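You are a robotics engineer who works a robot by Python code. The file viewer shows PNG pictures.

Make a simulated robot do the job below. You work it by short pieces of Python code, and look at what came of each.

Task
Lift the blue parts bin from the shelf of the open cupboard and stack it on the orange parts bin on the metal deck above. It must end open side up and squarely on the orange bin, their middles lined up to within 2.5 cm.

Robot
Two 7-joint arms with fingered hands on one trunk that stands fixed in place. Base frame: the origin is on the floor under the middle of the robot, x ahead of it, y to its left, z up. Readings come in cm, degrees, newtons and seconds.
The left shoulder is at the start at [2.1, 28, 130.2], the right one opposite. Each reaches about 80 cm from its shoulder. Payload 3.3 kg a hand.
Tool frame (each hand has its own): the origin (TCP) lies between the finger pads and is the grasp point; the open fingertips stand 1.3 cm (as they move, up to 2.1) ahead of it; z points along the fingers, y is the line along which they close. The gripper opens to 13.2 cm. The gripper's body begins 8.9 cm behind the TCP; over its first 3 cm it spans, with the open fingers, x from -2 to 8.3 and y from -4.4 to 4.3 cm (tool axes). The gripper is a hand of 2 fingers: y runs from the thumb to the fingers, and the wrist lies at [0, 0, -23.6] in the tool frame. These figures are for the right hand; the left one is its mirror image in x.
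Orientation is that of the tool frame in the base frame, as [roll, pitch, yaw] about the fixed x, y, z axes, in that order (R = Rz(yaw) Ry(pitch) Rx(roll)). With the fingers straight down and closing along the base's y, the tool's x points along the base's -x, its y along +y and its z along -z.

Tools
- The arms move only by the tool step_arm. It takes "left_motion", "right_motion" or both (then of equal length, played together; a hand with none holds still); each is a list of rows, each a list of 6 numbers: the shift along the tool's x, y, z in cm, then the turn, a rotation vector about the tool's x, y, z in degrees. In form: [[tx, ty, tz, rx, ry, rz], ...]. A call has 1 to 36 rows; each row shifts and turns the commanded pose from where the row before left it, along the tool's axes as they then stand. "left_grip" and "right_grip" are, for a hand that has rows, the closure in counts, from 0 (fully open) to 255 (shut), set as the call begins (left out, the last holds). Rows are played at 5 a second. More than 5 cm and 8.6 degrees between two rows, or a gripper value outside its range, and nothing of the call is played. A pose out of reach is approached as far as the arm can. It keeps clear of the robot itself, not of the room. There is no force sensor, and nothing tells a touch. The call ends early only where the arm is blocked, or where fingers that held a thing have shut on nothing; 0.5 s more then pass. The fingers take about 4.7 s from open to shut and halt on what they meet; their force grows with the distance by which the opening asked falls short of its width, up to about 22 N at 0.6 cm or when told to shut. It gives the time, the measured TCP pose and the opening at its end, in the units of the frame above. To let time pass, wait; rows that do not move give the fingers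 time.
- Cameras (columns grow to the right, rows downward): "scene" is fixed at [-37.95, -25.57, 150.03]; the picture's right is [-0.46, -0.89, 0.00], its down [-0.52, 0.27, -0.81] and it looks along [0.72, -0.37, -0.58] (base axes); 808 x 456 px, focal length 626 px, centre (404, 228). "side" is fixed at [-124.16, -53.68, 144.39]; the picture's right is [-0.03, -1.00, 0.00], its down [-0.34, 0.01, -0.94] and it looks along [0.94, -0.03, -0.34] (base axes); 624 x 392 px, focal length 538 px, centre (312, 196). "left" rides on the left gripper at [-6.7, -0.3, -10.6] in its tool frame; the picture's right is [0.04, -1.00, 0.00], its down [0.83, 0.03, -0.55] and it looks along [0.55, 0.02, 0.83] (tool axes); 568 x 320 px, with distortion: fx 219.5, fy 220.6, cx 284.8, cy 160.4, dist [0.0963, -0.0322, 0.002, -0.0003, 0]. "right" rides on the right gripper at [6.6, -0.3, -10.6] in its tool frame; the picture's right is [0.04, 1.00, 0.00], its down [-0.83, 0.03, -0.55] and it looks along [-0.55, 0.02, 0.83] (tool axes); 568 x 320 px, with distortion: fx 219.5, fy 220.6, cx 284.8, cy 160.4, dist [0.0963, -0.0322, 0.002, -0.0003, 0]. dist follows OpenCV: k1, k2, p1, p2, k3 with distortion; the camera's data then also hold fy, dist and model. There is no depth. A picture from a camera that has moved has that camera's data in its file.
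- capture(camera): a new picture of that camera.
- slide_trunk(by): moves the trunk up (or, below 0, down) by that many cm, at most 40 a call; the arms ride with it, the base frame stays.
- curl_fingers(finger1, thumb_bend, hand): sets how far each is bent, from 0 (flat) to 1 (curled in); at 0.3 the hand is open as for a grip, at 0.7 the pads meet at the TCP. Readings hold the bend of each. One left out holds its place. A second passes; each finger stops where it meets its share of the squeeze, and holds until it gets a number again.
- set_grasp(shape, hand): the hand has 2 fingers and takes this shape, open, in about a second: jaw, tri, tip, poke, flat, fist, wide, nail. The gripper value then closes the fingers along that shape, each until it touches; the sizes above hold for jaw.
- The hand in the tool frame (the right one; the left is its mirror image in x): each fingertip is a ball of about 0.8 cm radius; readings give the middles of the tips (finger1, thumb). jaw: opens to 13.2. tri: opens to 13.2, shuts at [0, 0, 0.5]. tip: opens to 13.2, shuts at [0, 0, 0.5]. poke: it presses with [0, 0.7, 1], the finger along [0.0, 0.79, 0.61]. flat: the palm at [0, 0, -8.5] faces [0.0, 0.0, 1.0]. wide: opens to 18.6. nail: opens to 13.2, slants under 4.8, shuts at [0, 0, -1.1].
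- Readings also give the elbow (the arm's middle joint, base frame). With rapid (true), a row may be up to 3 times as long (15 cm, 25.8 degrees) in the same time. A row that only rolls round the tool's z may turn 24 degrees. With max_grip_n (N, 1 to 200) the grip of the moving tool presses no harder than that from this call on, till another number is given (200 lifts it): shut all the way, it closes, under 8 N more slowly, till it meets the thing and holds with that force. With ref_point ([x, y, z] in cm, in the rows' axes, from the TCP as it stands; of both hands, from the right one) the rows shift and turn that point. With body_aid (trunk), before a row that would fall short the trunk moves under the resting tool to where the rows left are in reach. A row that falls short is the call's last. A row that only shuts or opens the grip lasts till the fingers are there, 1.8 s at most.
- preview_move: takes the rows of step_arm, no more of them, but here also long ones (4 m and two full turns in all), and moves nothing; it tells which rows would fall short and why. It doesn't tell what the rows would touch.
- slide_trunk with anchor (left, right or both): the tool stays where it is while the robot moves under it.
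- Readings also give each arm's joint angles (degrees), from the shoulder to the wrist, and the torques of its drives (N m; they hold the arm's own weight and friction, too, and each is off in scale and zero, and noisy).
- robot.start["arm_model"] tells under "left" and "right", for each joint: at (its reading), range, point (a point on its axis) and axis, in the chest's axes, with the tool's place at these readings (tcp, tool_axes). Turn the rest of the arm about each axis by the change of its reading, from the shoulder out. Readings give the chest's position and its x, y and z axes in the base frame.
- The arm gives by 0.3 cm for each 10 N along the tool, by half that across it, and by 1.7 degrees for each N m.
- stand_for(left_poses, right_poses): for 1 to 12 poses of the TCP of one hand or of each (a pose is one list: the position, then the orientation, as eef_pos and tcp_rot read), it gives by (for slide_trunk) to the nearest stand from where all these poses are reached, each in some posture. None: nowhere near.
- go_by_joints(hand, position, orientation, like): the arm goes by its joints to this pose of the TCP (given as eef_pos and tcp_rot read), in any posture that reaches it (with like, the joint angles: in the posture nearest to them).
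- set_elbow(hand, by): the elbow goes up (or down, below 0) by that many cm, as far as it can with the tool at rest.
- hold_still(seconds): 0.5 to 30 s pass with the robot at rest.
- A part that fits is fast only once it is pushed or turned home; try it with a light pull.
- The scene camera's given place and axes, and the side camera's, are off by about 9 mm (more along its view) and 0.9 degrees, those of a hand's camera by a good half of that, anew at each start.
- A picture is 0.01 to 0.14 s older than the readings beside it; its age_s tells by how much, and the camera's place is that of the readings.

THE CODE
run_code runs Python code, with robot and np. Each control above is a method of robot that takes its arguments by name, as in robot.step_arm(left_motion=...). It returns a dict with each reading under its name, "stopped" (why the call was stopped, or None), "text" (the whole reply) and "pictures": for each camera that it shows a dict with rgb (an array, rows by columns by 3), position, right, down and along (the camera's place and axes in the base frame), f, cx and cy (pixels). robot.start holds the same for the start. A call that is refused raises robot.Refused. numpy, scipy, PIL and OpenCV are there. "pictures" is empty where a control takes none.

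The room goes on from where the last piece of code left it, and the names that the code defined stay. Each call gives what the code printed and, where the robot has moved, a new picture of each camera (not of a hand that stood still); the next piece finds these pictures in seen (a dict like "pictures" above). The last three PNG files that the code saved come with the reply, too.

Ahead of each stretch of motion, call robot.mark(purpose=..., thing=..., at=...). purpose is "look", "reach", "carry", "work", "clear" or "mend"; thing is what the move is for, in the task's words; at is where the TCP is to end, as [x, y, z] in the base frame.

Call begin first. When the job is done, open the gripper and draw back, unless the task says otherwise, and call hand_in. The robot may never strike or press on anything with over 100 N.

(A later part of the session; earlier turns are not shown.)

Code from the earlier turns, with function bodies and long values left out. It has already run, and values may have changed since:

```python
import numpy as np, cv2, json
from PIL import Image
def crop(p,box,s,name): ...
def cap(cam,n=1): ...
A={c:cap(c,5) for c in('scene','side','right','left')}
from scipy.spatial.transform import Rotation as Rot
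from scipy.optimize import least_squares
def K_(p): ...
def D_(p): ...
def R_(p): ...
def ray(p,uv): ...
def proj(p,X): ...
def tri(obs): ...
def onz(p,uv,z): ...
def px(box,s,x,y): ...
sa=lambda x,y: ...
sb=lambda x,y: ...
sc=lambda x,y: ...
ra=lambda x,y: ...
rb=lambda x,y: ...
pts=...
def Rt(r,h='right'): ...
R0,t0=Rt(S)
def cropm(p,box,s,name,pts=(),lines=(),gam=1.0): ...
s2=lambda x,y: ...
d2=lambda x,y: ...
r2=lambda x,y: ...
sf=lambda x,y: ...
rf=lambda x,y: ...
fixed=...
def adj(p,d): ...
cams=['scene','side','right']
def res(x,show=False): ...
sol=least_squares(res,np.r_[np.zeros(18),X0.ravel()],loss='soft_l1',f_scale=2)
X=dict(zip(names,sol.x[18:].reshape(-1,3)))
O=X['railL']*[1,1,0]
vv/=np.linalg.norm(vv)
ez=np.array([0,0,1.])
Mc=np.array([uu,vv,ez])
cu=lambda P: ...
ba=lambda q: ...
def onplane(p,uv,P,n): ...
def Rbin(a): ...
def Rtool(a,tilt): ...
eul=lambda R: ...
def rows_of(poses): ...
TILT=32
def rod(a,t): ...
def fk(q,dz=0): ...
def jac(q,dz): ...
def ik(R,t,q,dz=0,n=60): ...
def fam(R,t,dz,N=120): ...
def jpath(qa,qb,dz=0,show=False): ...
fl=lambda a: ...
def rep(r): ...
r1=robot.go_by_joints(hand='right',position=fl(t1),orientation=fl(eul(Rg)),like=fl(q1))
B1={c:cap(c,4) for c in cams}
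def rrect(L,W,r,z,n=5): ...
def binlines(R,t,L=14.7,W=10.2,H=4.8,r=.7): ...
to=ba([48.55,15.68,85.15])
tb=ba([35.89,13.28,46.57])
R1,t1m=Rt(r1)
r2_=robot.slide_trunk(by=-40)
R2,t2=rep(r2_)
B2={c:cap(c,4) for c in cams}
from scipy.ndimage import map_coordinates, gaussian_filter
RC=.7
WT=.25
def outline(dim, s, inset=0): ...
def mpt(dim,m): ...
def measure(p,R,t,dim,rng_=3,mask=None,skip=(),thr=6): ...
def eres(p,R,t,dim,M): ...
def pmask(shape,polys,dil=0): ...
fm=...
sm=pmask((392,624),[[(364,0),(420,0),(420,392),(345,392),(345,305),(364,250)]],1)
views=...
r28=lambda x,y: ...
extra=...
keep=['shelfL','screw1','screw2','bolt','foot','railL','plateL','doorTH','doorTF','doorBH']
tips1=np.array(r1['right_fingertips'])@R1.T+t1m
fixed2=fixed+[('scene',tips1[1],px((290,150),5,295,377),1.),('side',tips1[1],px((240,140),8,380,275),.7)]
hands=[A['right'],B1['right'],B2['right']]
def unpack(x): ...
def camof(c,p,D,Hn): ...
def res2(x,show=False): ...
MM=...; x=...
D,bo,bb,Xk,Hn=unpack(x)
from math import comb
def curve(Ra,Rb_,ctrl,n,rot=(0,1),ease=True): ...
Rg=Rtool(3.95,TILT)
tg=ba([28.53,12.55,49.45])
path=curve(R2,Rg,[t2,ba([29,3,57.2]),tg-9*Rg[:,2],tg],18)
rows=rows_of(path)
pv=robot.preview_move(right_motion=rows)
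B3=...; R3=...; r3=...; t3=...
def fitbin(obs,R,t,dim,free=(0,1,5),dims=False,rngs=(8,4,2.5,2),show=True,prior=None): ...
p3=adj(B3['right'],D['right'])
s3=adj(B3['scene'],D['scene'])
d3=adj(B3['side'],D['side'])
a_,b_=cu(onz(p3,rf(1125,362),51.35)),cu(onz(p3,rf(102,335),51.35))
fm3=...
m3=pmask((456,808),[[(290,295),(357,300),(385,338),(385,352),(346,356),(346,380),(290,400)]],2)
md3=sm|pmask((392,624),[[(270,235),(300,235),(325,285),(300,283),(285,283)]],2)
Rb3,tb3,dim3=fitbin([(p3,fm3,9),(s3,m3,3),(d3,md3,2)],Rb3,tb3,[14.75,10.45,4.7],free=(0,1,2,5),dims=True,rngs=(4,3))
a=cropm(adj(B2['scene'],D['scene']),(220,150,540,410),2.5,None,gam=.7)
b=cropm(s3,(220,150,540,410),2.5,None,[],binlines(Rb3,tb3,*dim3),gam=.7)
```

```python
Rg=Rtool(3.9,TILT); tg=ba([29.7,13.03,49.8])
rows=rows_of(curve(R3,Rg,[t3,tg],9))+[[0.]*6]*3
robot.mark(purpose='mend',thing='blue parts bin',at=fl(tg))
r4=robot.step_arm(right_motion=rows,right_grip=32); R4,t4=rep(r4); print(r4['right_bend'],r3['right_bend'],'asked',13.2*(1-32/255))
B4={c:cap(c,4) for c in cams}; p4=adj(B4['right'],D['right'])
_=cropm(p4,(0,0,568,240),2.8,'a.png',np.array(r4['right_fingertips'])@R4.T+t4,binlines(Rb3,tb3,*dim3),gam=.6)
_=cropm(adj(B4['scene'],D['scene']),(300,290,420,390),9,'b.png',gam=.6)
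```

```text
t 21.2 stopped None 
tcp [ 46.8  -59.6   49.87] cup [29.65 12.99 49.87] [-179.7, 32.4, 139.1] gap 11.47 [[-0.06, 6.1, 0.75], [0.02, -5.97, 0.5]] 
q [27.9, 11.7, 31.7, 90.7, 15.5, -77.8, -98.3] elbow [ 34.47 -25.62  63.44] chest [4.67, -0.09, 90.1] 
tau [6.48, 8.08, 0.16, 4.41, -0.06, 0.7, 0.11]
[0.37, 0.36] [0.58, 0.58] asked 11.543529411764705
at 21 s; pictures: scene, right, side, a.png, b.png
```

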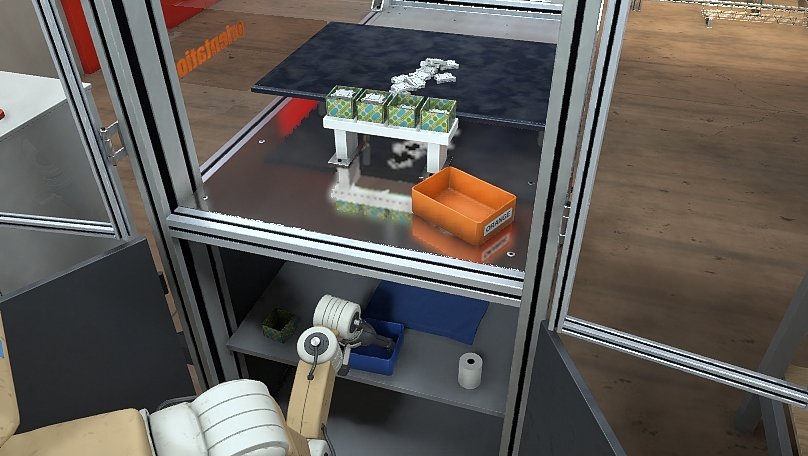

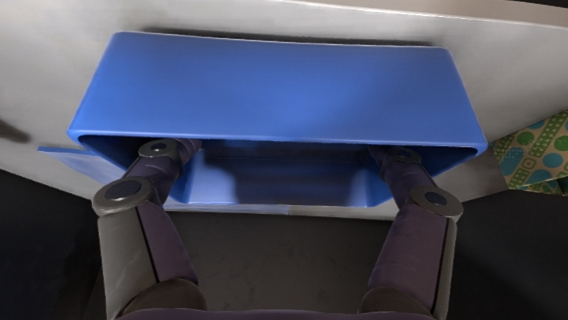

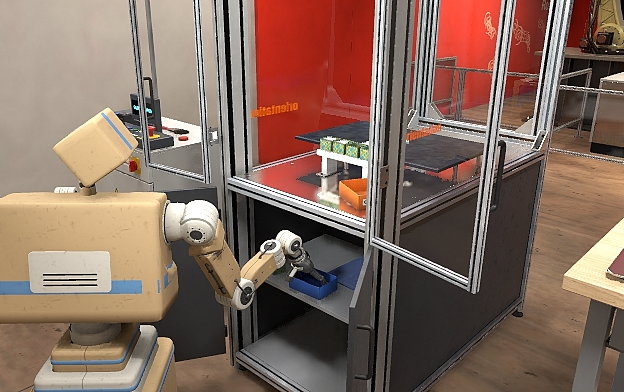

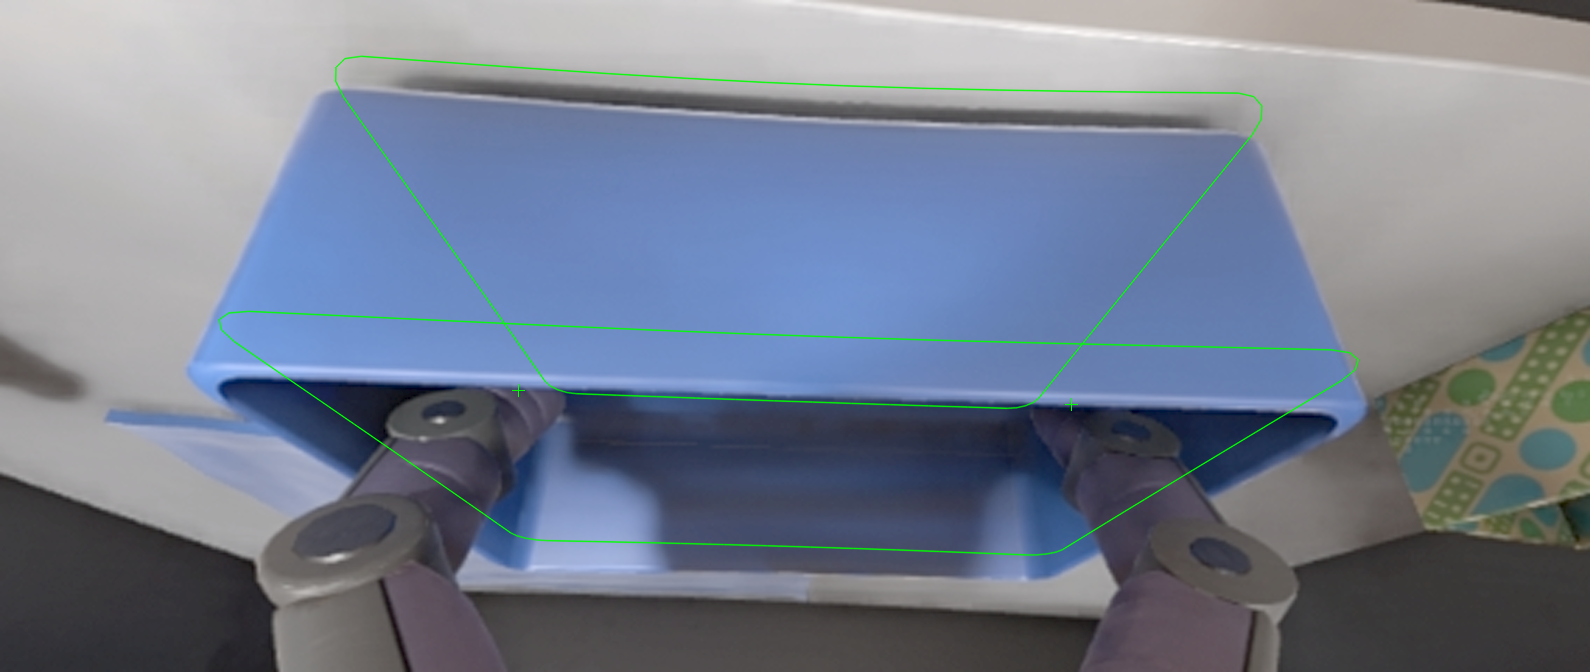

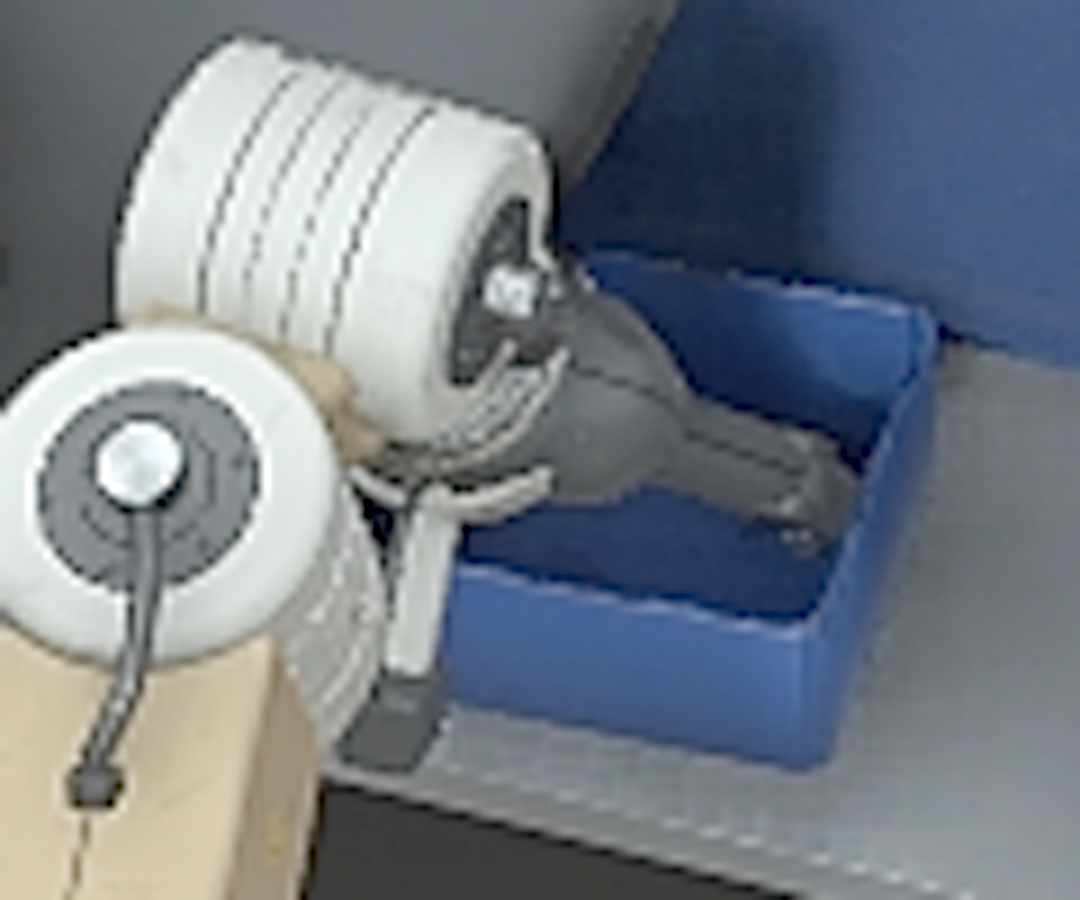

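```python
fm4=pmask((320,568),[[(90,198),(125,172),(138,143),(170,137),(204,142),(170,205),(205,320),(100,320)],[(367,146),(415,148),(432,180),(465,205),(452,320),(358,320),(396,210)]],2)
m4=pmask((456,808),[[(290,290),(362,295),(396,343),(392,352),(351,352),(351,378),(290,400)]],2)
md4=sm|pmask((392,624),[[(270,230),(303,230),(330,283),(300,282),(285,282)]],2)
obs4=[(p4,fm4,9),(adj(B4['scene'],D['scene']),m4,3),(adj(B4['side'],D['side']),md4,2)]
Rb4,tb4,_=fitbin(obs4,Rb3,tb3+.7*ez-.1*vv,dim3,free=range(6))
def inhand(R,t,Rb,tb): print('in hand',R.T@(tb-t),Rot.from_matrix(Rtool(0,TILT).T@Rbin(0)).inv().__mul__(Rot.from_matrix(R.T@Rb)).as_rotvec(degrees=True)); return R.T@Rb,R.T@(tb-t)
inhand(R4,t4,Rb4,tb4)
print('tips in bin',(np.array(r4['right_fingertips'])@R4.T+t4-tb4)@Rb4)
Rh,th,_=fitbin(obs4[:1],Rb4,tb4,dim3,free=range(6),rngs=(3,2)); inhand(R4,t4,Rh,th)
rr=robot.capture(camera='right'); print(rr['text'])
pn=adj(cap('right',4),D['right'])
Rh,th,_=fitbin([(pn,fm4,9)],Rb4,tb4,dim3,free=range(6),rngs=(3,2)); inhand(R4,t4,Rh,th)
_=cropm(pn,(0,0,568,240),2.8,'a.png',np.array(r4['right_fingertips'])@R4.T+t4,binlines(Rb4,tb4,*dim3),gam=.6)
```

```text
{('b', 0): (14, -0.48), ('r', 0): (9, 0.29), ('t', 1): (3, -0.96), ('t', 2): (14, -0.14), ('t', 3): (5, -0.22), ('v', -1, -1): (6, -0.55), ('v', 1, -1): (6, 0.2)}
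   {('b', 0): (8, -1.1), ('b', 1): (9, 1.23), ('r', 0): (5, -1.39), ('r', 1): (5, 0.1), ('t', 2): (4, 0.42), ('v', 1, 1): (6, 0.29)}
   {('b', 0): (14, -0.54), ('b', 1): (9, -0.2), ('r', 0): (3, -0.69), ('r', 1): (3, 0.9), ('t', 2): (4, -0.09), ('v', 1, 1): (5, 0.51)}
bin [29.8  13.22 47.44] [ 0.34 -0.75  2.78] [14.73 10.28  4.61]
in hand [ 1.12 -0.16  2.16] [-0.07 -0.5  -1.33]
tips in bin [[-6.25  0.1   1.88]
 [ 5.82  0.19  1.94]]
   {('b', 0): (14, -0.6), ('r', 0): (10, 0.15), ('t', 1): (3, -0.95), ('t', 2): (14, -0.12), ('t', 3): (5, -0.02), ('v', -1, -1): (6, -0.25), ('v', 1, -1): (6, 0.29)}
bin [29.82 13.23 47.44] [ 0.32 -0.6   3.11] [14.73 10.28  4.61]
in hand [ 1.12 -0.18  2.17] [-0.09 -0.35 -1.01]
taken
   {('b', 0): (14, -0.6), ('r', 0): (11, 0.13), ('t', 1): (3, -0.93), ('t', 2): (14, -0.11), ('t', 3): (5, -0.04), ('v', -1, -1): (6, -0.23), ('v', 1, -1): (6, 0.29)}
bin [29.82 13.23 47.44] [ 0.31 -0.6   3.12] [14.73 10.28  4.61]
in hand [ 1.12 -0.18  2.17] [-0.1  -0.35 -1.  ]
at 21 s; pictures: a.png
```

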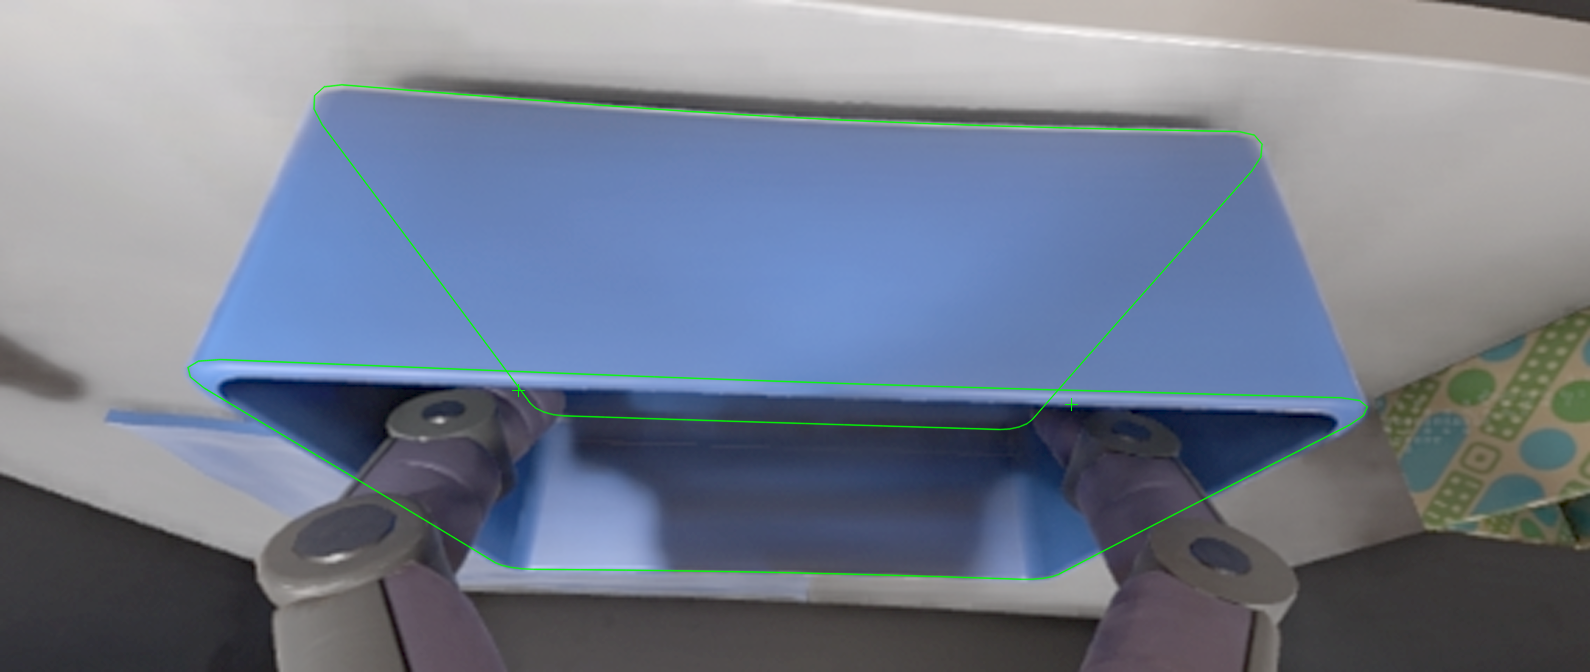

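```python
t5=ba([29.7,-9.2,51.2]); R5=Rtool(.8,TILT)
path=curve(R4,R5,[t4,ba([29.7,10.5,51.8]),ba([29.7,2,51.2]),t5],13)
rows=rows_of(path); pv=robot.preview_move(right_motion=rows); print(pv['text'])
if pv['text'].startswith('every row'):
    robot.mark(purpose='carry',thing='blue parts bin',at=fl(t5))
    r5=robot.step_arm(right_motion=rows); R5,t5=rep(r5)
    B5={c:cap(c,4) for c in cams}; p5=adj(B5['right'],D['right'])
    Rin,tin=inhand(R4,t4,Rh,th)
    Rb5,tb5,_=fitbin([(p5,fm4,9)],R5@Rin,R5@tin+t5,dim3,free=range(6)); inhand(R5,t5,Rb5,tb5)
    _=cropm(adj(B5['side'],D['side']),(220,215,360,325),8,'a.png',[],binlines(Rb5,tb5,*dim3),gam=.7)
```

```text
every row is in reach
right fingertips at the last pose, as now bent (base frame): [[35.8, -39.8, 50.7], [27.2, -48.4, 50.8]]
t 24.8 stopped None 
tcp [ 31.27 -43.89  51.31] cup [29.59 -9.1  51.31] [-179.7, 31.8, 135.4] gap 11.62 [[0.0, 6.6, 0.56], [0.0, -6.66, 0.52]] 
q [-16.1, 40.8, -6.8, 138.5, 18.8, -91.2, -33.1] elbow [ 55.16 -30.4   69.1 ] chest [4.63, -0.15, 90.21] 
tau [1.05, 6.27, 3.76, 3.27, 0.38, 0.2, 0.08]
in hand [ 1.12 -0.18  2.17] [-0.1  -0.35 -1.  ]
   {('b', 0): (6, 0.43), ('t', 1): (2, -0.37), ('t', 2): (10, 0.14), ('t', 3): (1, 0.55), ('v', -1, -1): (6, 0.06), ('v', 1, -1): (6, 0.05)}
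bin [29.82 -9.03 48.86] [-0.8  -0.29 -0.64] [14.73 10.28  4.61]
in hand [ 1.23 -0.22  2.12] [-0.6  -0.02 -1.07]
at 25 s; pictures: scene, right, side, a.png
```

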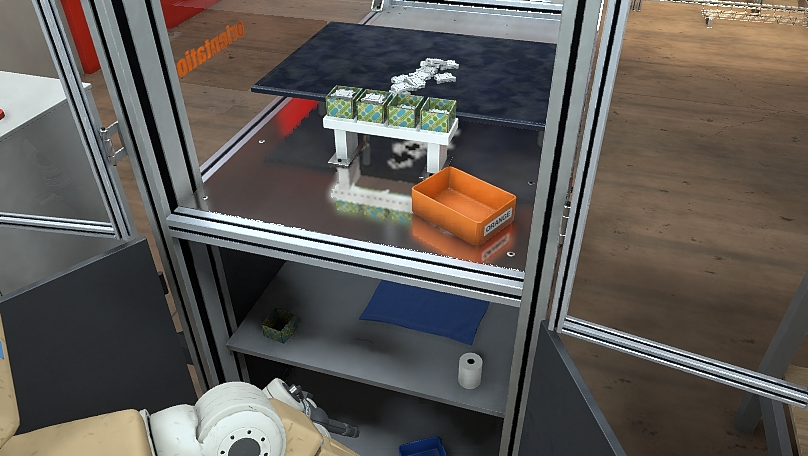

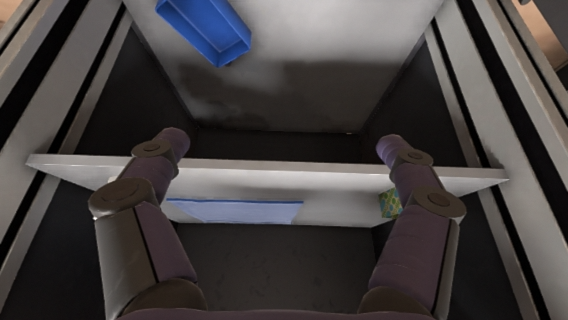

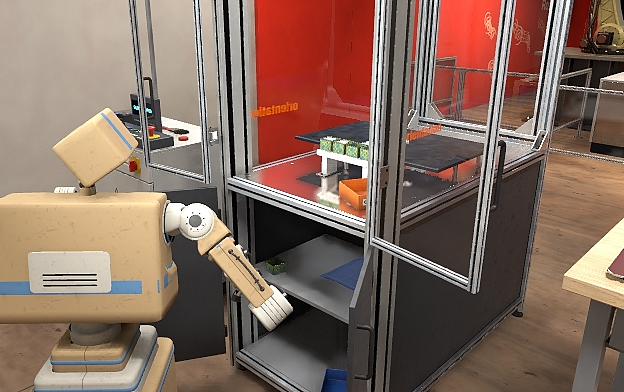

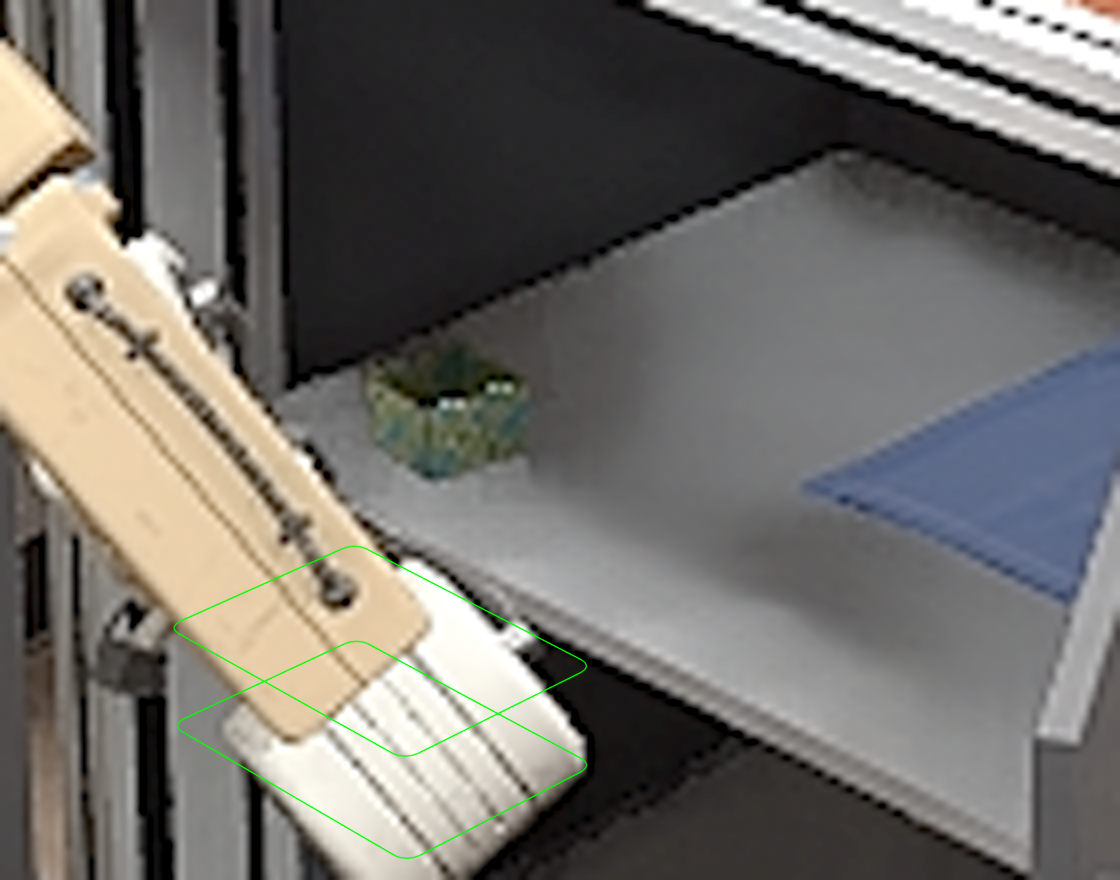

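```python
B5={c:cap(c,5) for c in cams+['left']}; p5=adj(B5['right'],D['right']); s5=adj(B5['scene'],D['scene']); d5=adj(B5['side'],D['side'])
print(r5['text'])
_=cropm(p5,(130,0,290,90),9,'a.png',gam=.7)
a=cropm(s5,(380,416,470,456),12,None,gam=.5); b=cropm(d5,(290,347,380,392),12,None,gam=.5)
Image.fromarray(np.vstack([a,b])).save('b.png')
_=cropm(d5,(200,280,400,392),7,'c.png',gam=.6)
```

```text
t: 24.8
left_eef_pos: [53.82, 27.93, 55.52]
left_tcp_rot: [-179.9, -10.2, -179.9]
left_finger_gap: 13.19
left_shape: jaw
left_bend: [0.3, 0.3]
left_fingertips: [[-0.07, 7.37, 0.53], [0.04, -7.5, 0.44]]
left_joint angles: [64.5, 0.4, -2.8, 53.0, 6.5, -115.8, 85.2]
left_joint torques: [14.69, 0.89, 1.38, 5.7, 0.45, 0.23, -0.32]
left_elbow: [31.21, 28.17, 74.66]
right_eef_pos: [31.27, -43.89, 51.31]
right_tcp_rot: [-179.7, 31.8, 135.4]
right_finger_gap: 11.62
right_shape: jaw
right_bend: [0.35, 0.35]
right_fingertips: [[0.0, 6.6, 0.56], [0.0, -6.66, 0.52]]
right_joint angles: [-16.1, 40.8, -6.8, 138.5, 18.8, -91.2, -33.1]
right_joint torques: [1.05, 6.27, 3.76, 3.27, 0.38, 0.2, 0.08]
right_elbow: [-1.88, -46.8, 69.1]
right joints allow a turn about the tool's z of: [200.0, -140.0]
trunk travel left (down, up): [-18.4, 57.7]
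chest position: [4.63, -0.15, 90.21]
chest axes: [[0.9781, 0.0002, -0.2082], [0.0, 1.0, 0.0009], [0.2082, -0.0009, 0.9781]]
at 25 s; pictures: a.png, b.png, c.png
```

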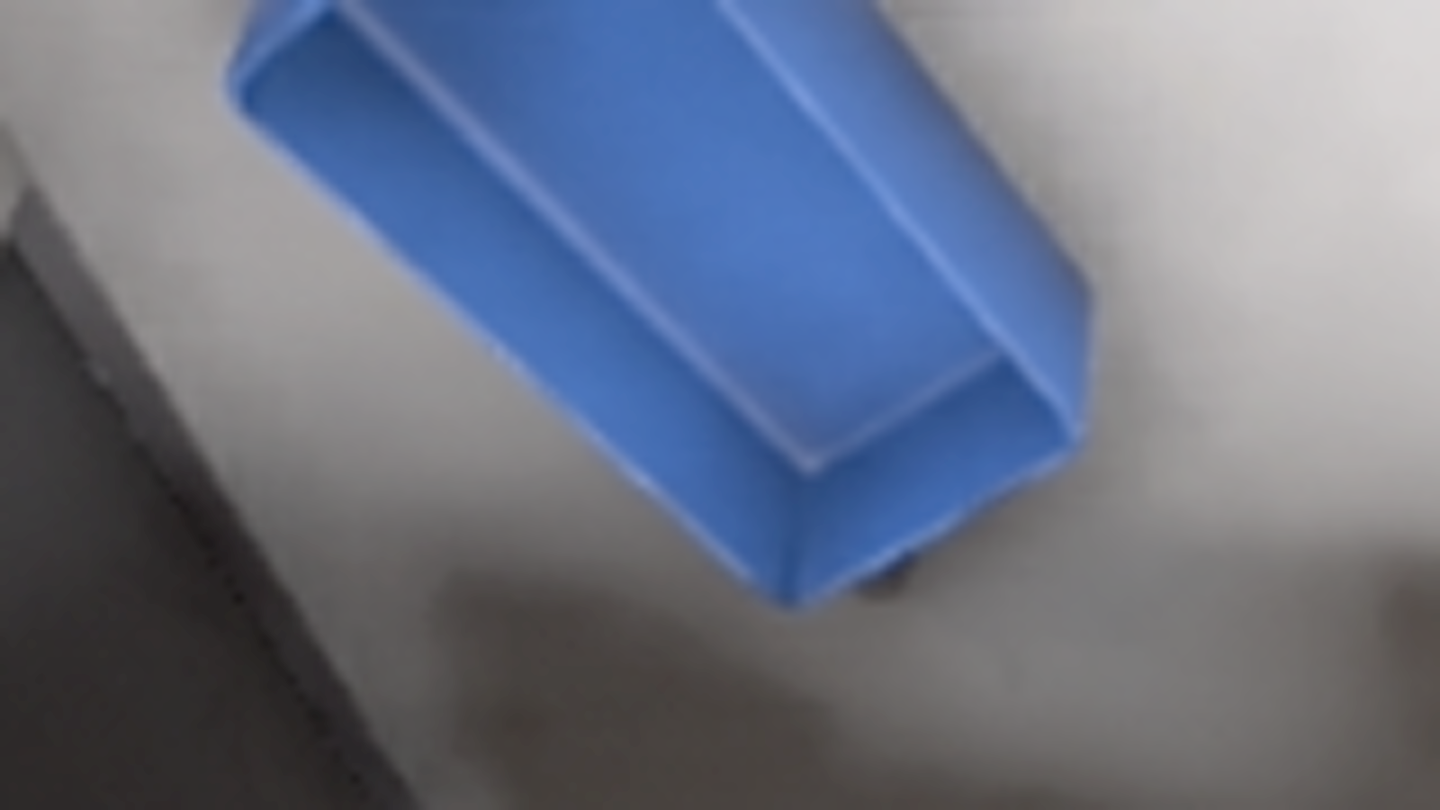

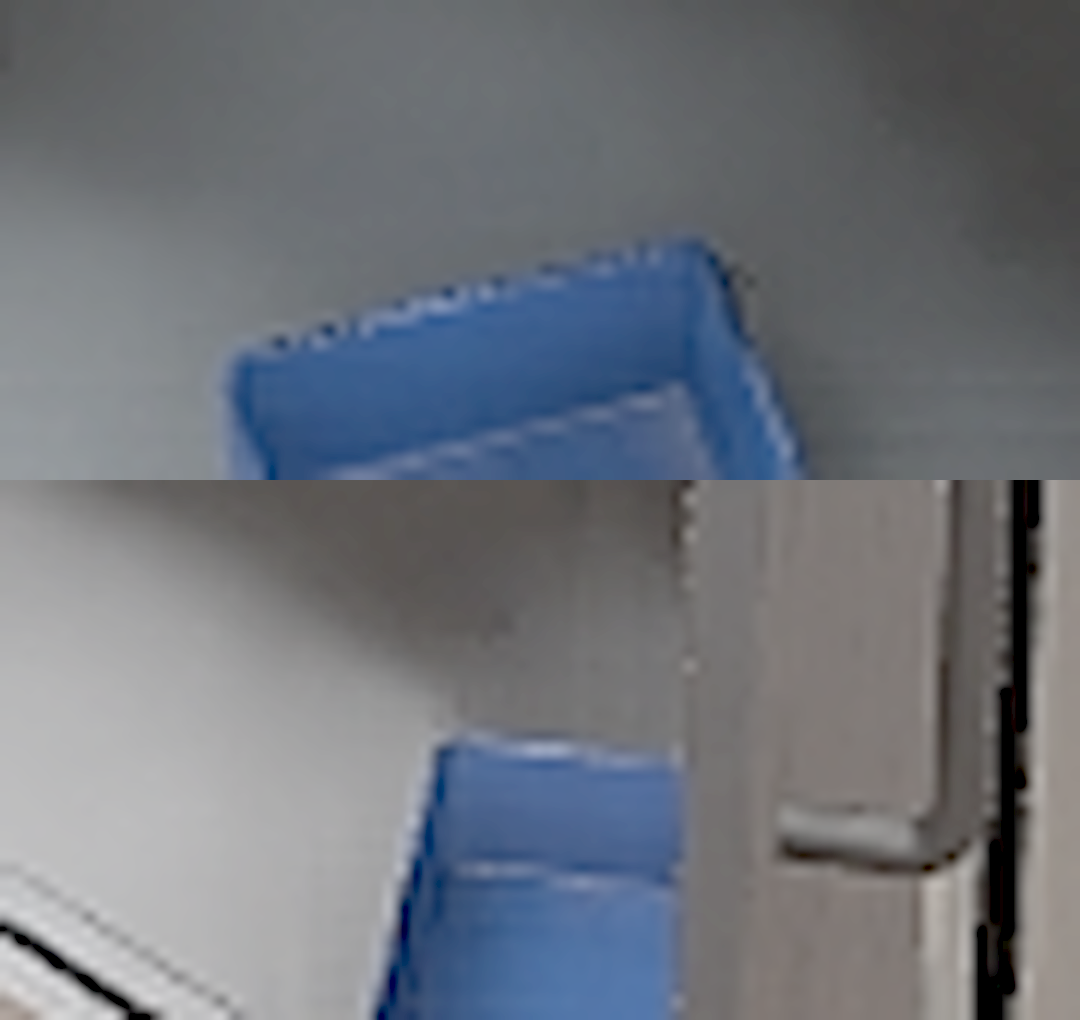

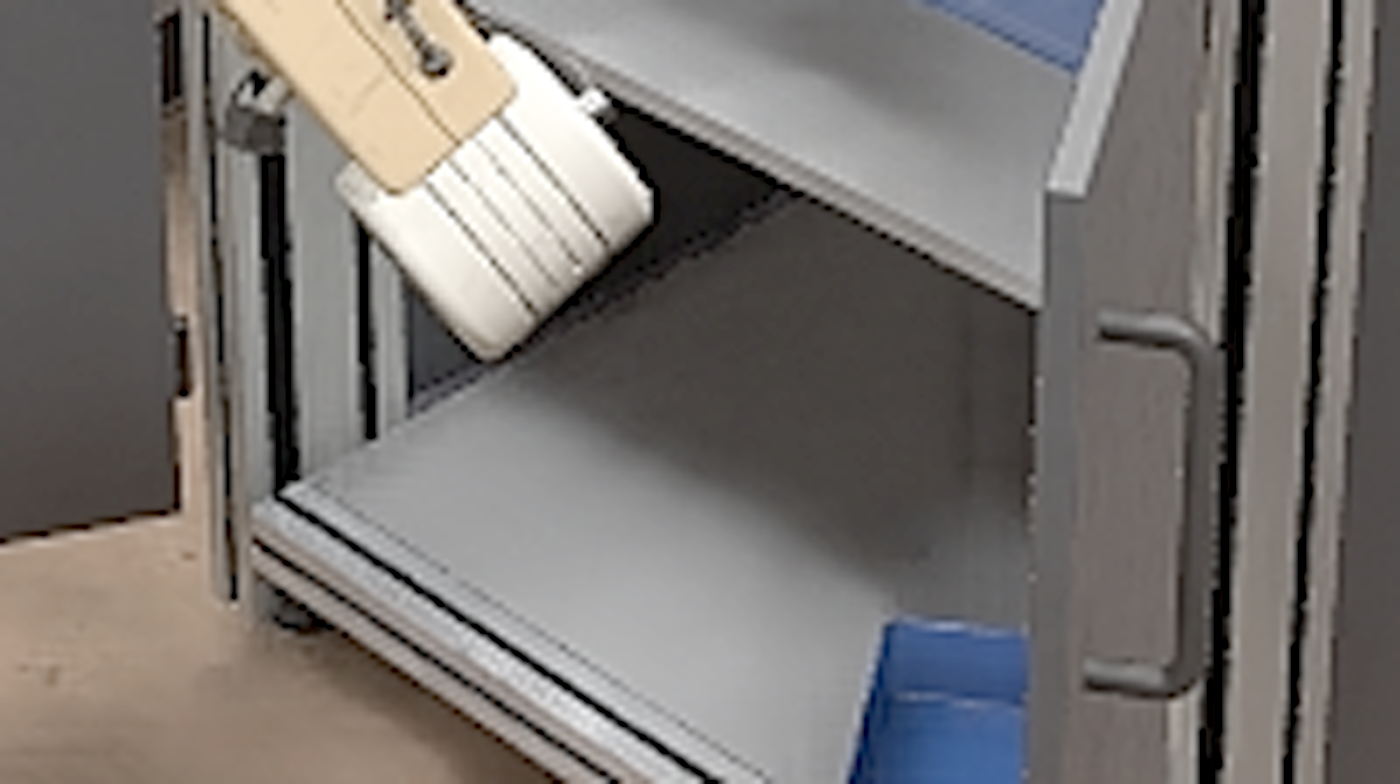

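```python
ha=lambda x,y:px((130,0),9,x,y); hs=lambda x,y:px((380,416),12,x,y); hd=lambda x,y:px((290,347),12,x,y-480)
P1,e1=tri([(p5,ha(1082,445)),(s5,hs(226,360)),(d5,hd(440,738))]); P2,e2=tri([(p5,ha(792,608)),(s5,hs(700,240))])
print(cu(P1),e1,cu(P2),e2); P3=onz(p5,ha(228,92),P1[2]); print(cu(P3),np.linalg.norm(P1-P2),np.linalg.norm(P3-P2))
print('bottom rail top',cu(onplane(d5,px((200,280),7,252,512),O,vv)))
dd=cu(P3)-cu(P2); ang=np.degrees(np.arctan2(dd[1],dd[0]))
Rb5,tb5,_=fitbin([(p5,None,4),(s5,None,3),(d5,sm,2)],Rbin(ang),(P1+P3)/2-4.6*ez,[14.75,10.35,4.65],free=(0,1,2,5))
print(tb5)
def sfor(poses):
    return robot.stand_for(right_poses=[[*map(float,t),*map(float,eul(R))] for R,t in poses])['text']
def Rfrom(z,y):
    z=np.array(z,float); z/=np.linalg.norm(z); y=np.array(y,float); y=y-(y@z)*z; y/=np.linalg.norm(y); return np.c_[np.cross(y,z),y,z]
e1_,e2_=Rb5[:,0],Rb5[:,1]
for tl in(0,15,25,35,45,55):
    z=-np.sin(np.radians(tl))*e1_-np.cos(np.radians(tl))*ez
    print(tl,'across',sfor([(Rfrom(z,-e2_),tb5+3.2*ez)]),'| left long wall',sfor([(Rfrom(z,-e2_),tb5+3.2*ez-5.05*e2_)]),'| near end wall',sfor([(Rfrom(z,e1_),tb5+3.2*ez+7.25*e1_)]))
```

```text
[36.85 13.1  16.32] [array([-0.1, -1. ]), array([ 0.1, -0.4]), array([ 0.1, -0.2])] [45.1  18.8  16.01] [array([-0.2, -0.5]), array([-0.1, -0.5])]
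[52.95  6.68 16.32] 10.02987700489827 14.452694878237386
bottom rail top [-0.42  0.   11.06]
   {('b', 0): (6, 0.3), ('r', 0): (10, -0.12), ('r', 1): (1, 0.55), ('t', 2): (14, -0.04), ('t', 3): (9, -0.59), ('v', -1, -1): (6, -0.13)}
   {('t', 2): (4, 1.02), ('t', 3): (9, 0.77), ('v', -1, -1): (2, -0.13)}
   {('t', 0): (10, 0.02), ('t', 3): (6, -0.2)}
bin [44.96 10.   11.51] [  0.    0.  -57.2] [14.75 10.35  4.65]
[ 33.83 -68.27  11.51]
0 across by: None | left long wall by: None | near end wall by: None
15 across by: None | left long wall by: None | near end wall by: None
25 across by: None | left long wall by: None | near end wall by: None
35 across by: None | left long wall by: None | near end wall by: None
45 across by: None | left long wall by: None | near end wall by: None
55 across by: None | left long wall by: None | near end wall by: None
at 25 s; pictures: scene, side
```

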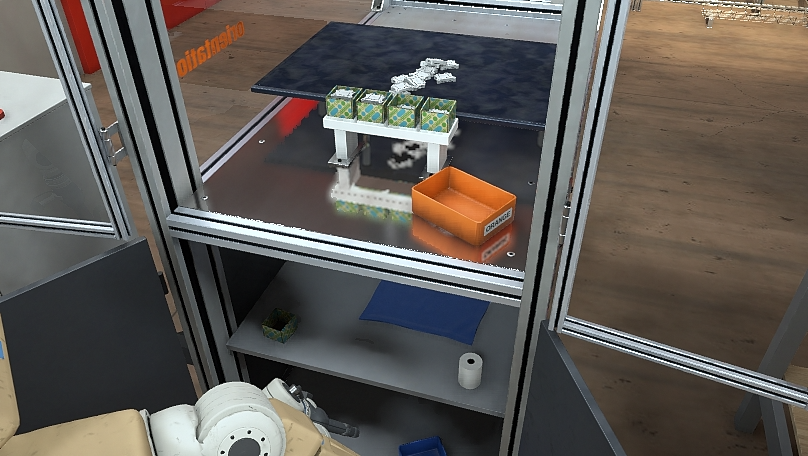

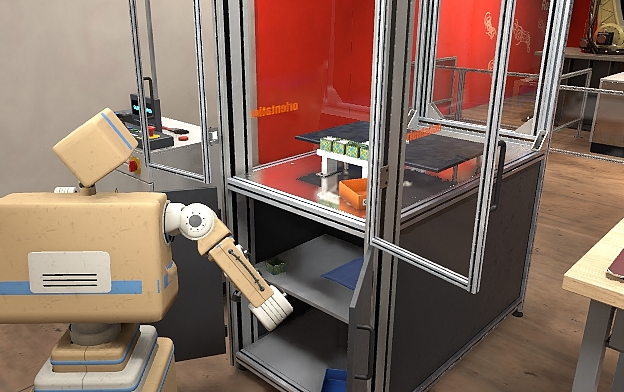

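```python
import time
t_=time.time()
Rv=R0
for xy in((20,-40),(10,-45),(30,-35),(30,-55)):
    print(xy,[(z,sfor([(Rv,np.array([*xy,z]))])[4:]) for z in(30,25,20,16,12,8,4,0,-4)])
c=tb5+3.2*ez
for dzz in(0,2,4,6,8,10,14,18,22):
    z=c+dzz*ez-np.array([10,-28,75]); print(dzz,sfor([(Rfrom(z,-e2_),c+dzz*ez)]))
print(time.time()-t_)
```

```text
(20, -40) [(30, '0.0'), (25, '0.0'), (20, '-10.0'), (16, '-10.0'), (12, '-10.0'), (8, '-10.0'), (4, 'None'), (0, 'None'), (-4, 'None')]
(10, -45) [(30, '0.0'), (25, '0.0'), (20, '-10.0'), (16, '-10.0'), (12, '-10.0'), (8, '-10.0'), (4, 'None'), (0, 'None'), (-4, 'None')]
(30, -35) [(30, '0.0'), (25, '-10.0'), (20, '-10.0'), (16, '-10.0'), (12, '-10.0'), (8, '-10.0'), (4, 'None'), (0, 'None'), (-4, 'None')]
(30, -55) [(30, '-10.0'), (25, '-10.0'), (20, '-10.0'), (16, '-10.0'), (12, 'None'), (8, 'None'), (4, 'None'), (0, 'None'), (-4, 'None')]
0 by: None
2 by: None
4 by: None
6 by: -10.0
8 by: -10.0
10 by: -10.0
14 by: -10.0
18 by: -10.0
22 by: -10.0
4.8303773403167725
at 25 s; pictures: scene, side
```

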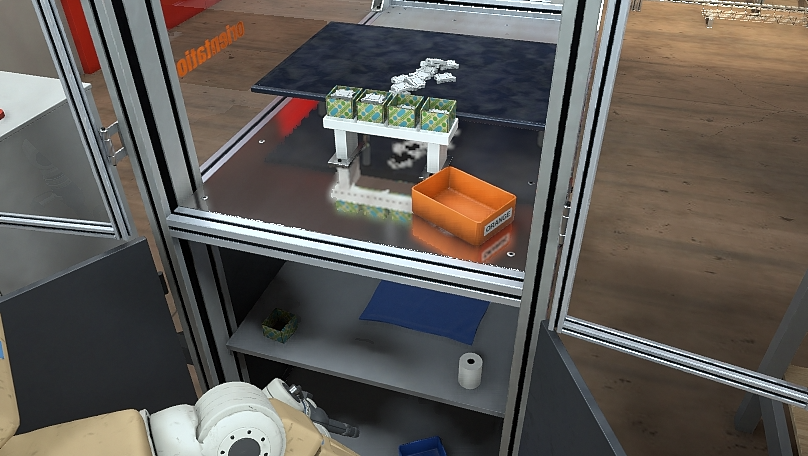

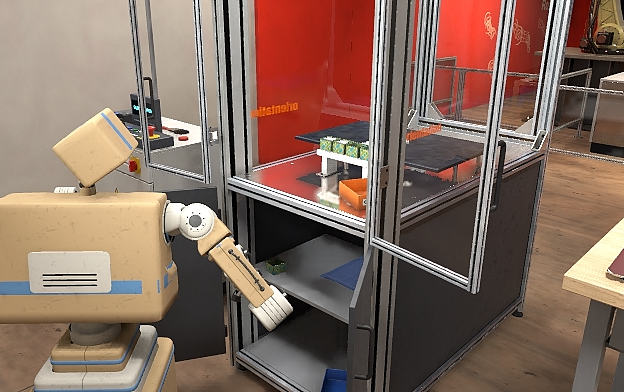

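```python
def bis(f,lo,hi,n=8):
    for _ in range(n):
        m=(lo+hi)/2
        if f(m): lo=m
        else: hi=m
    return lo
W=[]
c0=np.array([8,-28,80.])
for d in([0,-.3,-1],[.5,-.3,-1],[-.5,-.4,-1],[1,-.2,-1],[-.8,-.6,-1],[.3,-1,-1],[1,-1,-1],[1.5,0,-1]):
    d=np.array(d,float); d/=np.linalg.norm(d); Rr=Rfrom(d,[0,1,0])
    s=bis(lambda s:'None' not in sfor([(Rr,c0+s*d)]),70,90); W.append(c0+(s-23.6)*d)
W=np.array(W); f=least_squares(lambda y:np.linalg.norm(W-[y[0],-28.1,79.7],axis=1)-y[1],[8,56]); print(W,f.x,f.fun)
print(r2_['left_eef_pos'],r2_['chest axes'])
# robot base outline from the left camera
pl=B5['left']; _=cropm(pl,(0,0,568,320),2.5,'a.png')
print('base top corner',tri([(A['left'],rf(745,300)),(pl,np.array([298,160.]))]), tri([(A['left'],rf(860,258)),(pl,np.array([385,130.]))]))
```

```text
[[  8.   -43.51  28.3 ]
 [ 31.42 -42.05  33.17]
 [-14.63 -46.1   34.74]
 [ 46.01 -35.6   41.99]
 [-22.31 -50.74  42.11]
 [ 19.22 -65.39  42.61]
 [ 39.3  -59.3   48.7 ]
 [ 53.17 -28.    49.88]] [ 8.56 53.67] [-0.01  0.02  0.02  0.01 -0.02 -0.   -0.01 -0.01]
[53.84, 28.06, 55.6] [[0.9781, 0.0001, -0.208], [0.0, 1.0, 0.0007], [0.208, -0.0006, 0.9781]]
base top corner (array([22.46, 24.5 , 23.28]), [array([-1.9,  0.1]), array([ 3.3, -0.1])]) (array([27.32,  2.83, 18.27]), [array([-0.2,  0.1]), array([ 0.4, -0.2])])
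at 25 s; pictures: scene, side, a.png
```

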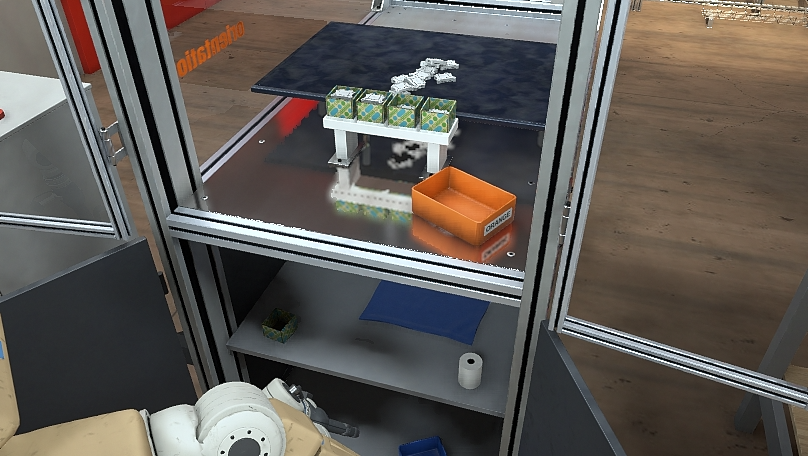

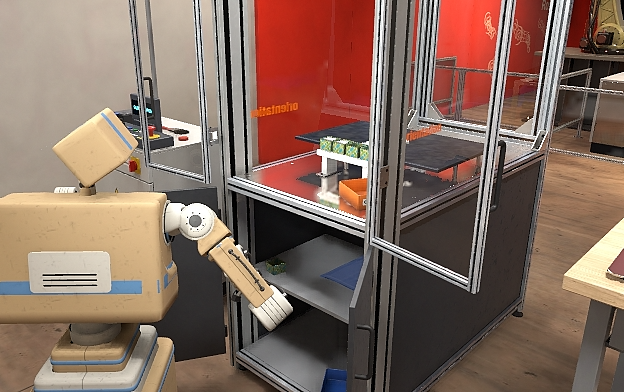

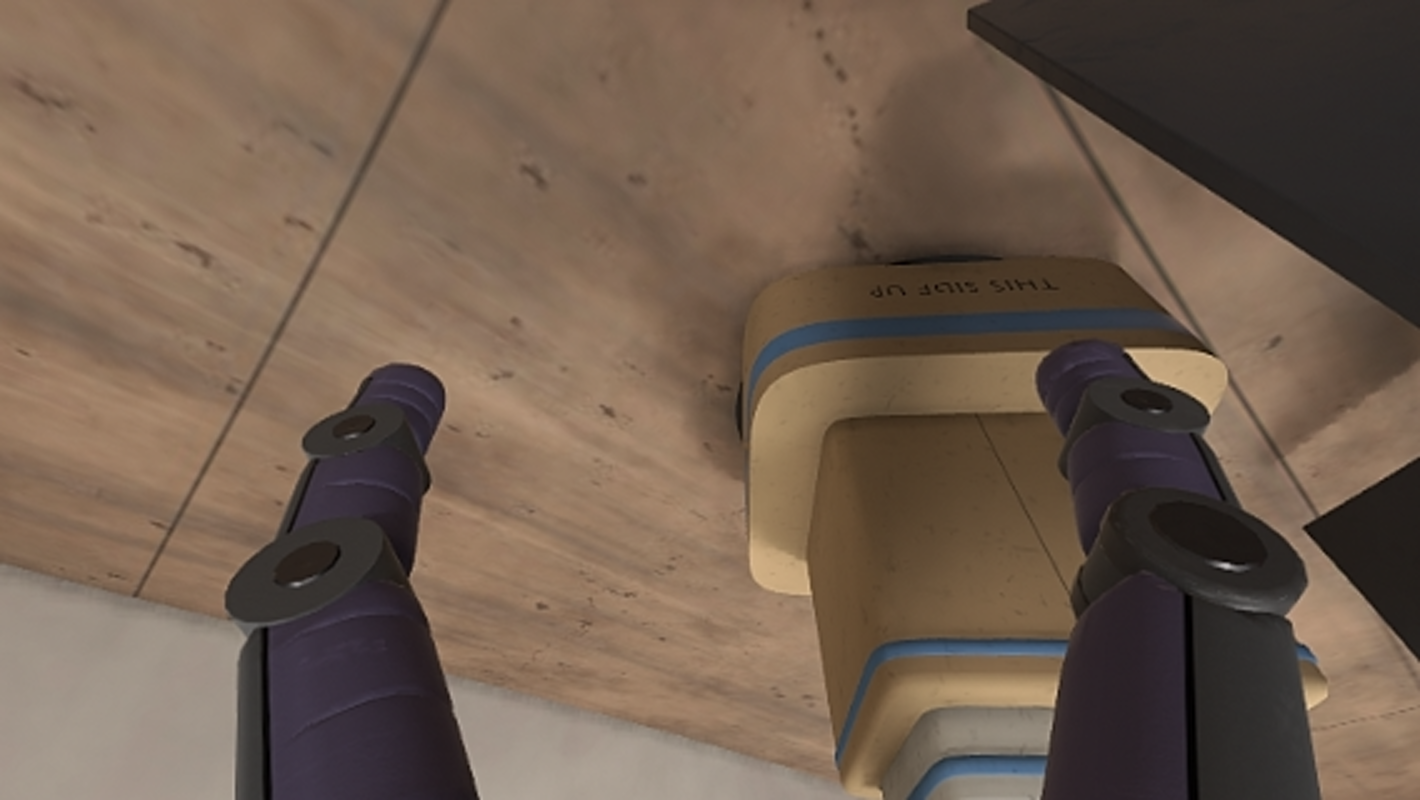

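```python
robot.mark(purpose='mend',thing='blue parts bin',at=fl(t5-18.2*ez))
r6=robot.slide_trunk(by=-18.2); R6,t6=rep(r6); print(r6['left_eef_pos'],r6['left_tcp_rot'],r6['chest axes'],r6['trunk travel left (down, up)'])
B6={c:cap(c,4) for c in cams}; p6=adj(B6['right'],D['right'])
_=cropm(p6,(0,0,568,240),2.8,'a.png',np.array(r6['right_fingertips'])@R6.T+t6,binlines(Rb5,tb5,14.75,10.35,4.65),gam=.7)
```

```text
t 27.6 stopped None 
tcp [ 30.84 -43.87  32.67] cup [29.88 -9.41 32.67] [-178.9, 31.1, 135.9] gap 11.62 [[0.0, 6.6, 0.56], [0.0, -6.66, 0.52]] 
q [-15.5, 28.4, 9.1, 144.5, -0.5, -87.1, -29.0] elbow [ 53.42 -34.73  50.19] chest [9.33, -0.08, 71.81] 
tau [-1.31, 5.4, 2.9, 3.48, 0.4, 0.37, 0.15]
[49.35, 28.03, 26.95] [179.9, -23.7, -179.9] [[0.902, 0.0003, -0.4317], [0.0, 1.0, 0.0007], [0.4317, -0.0007, 0.902]] [-0.2, 75.9]
at 28 s; pictures: scene, right, left, side, a.png
```

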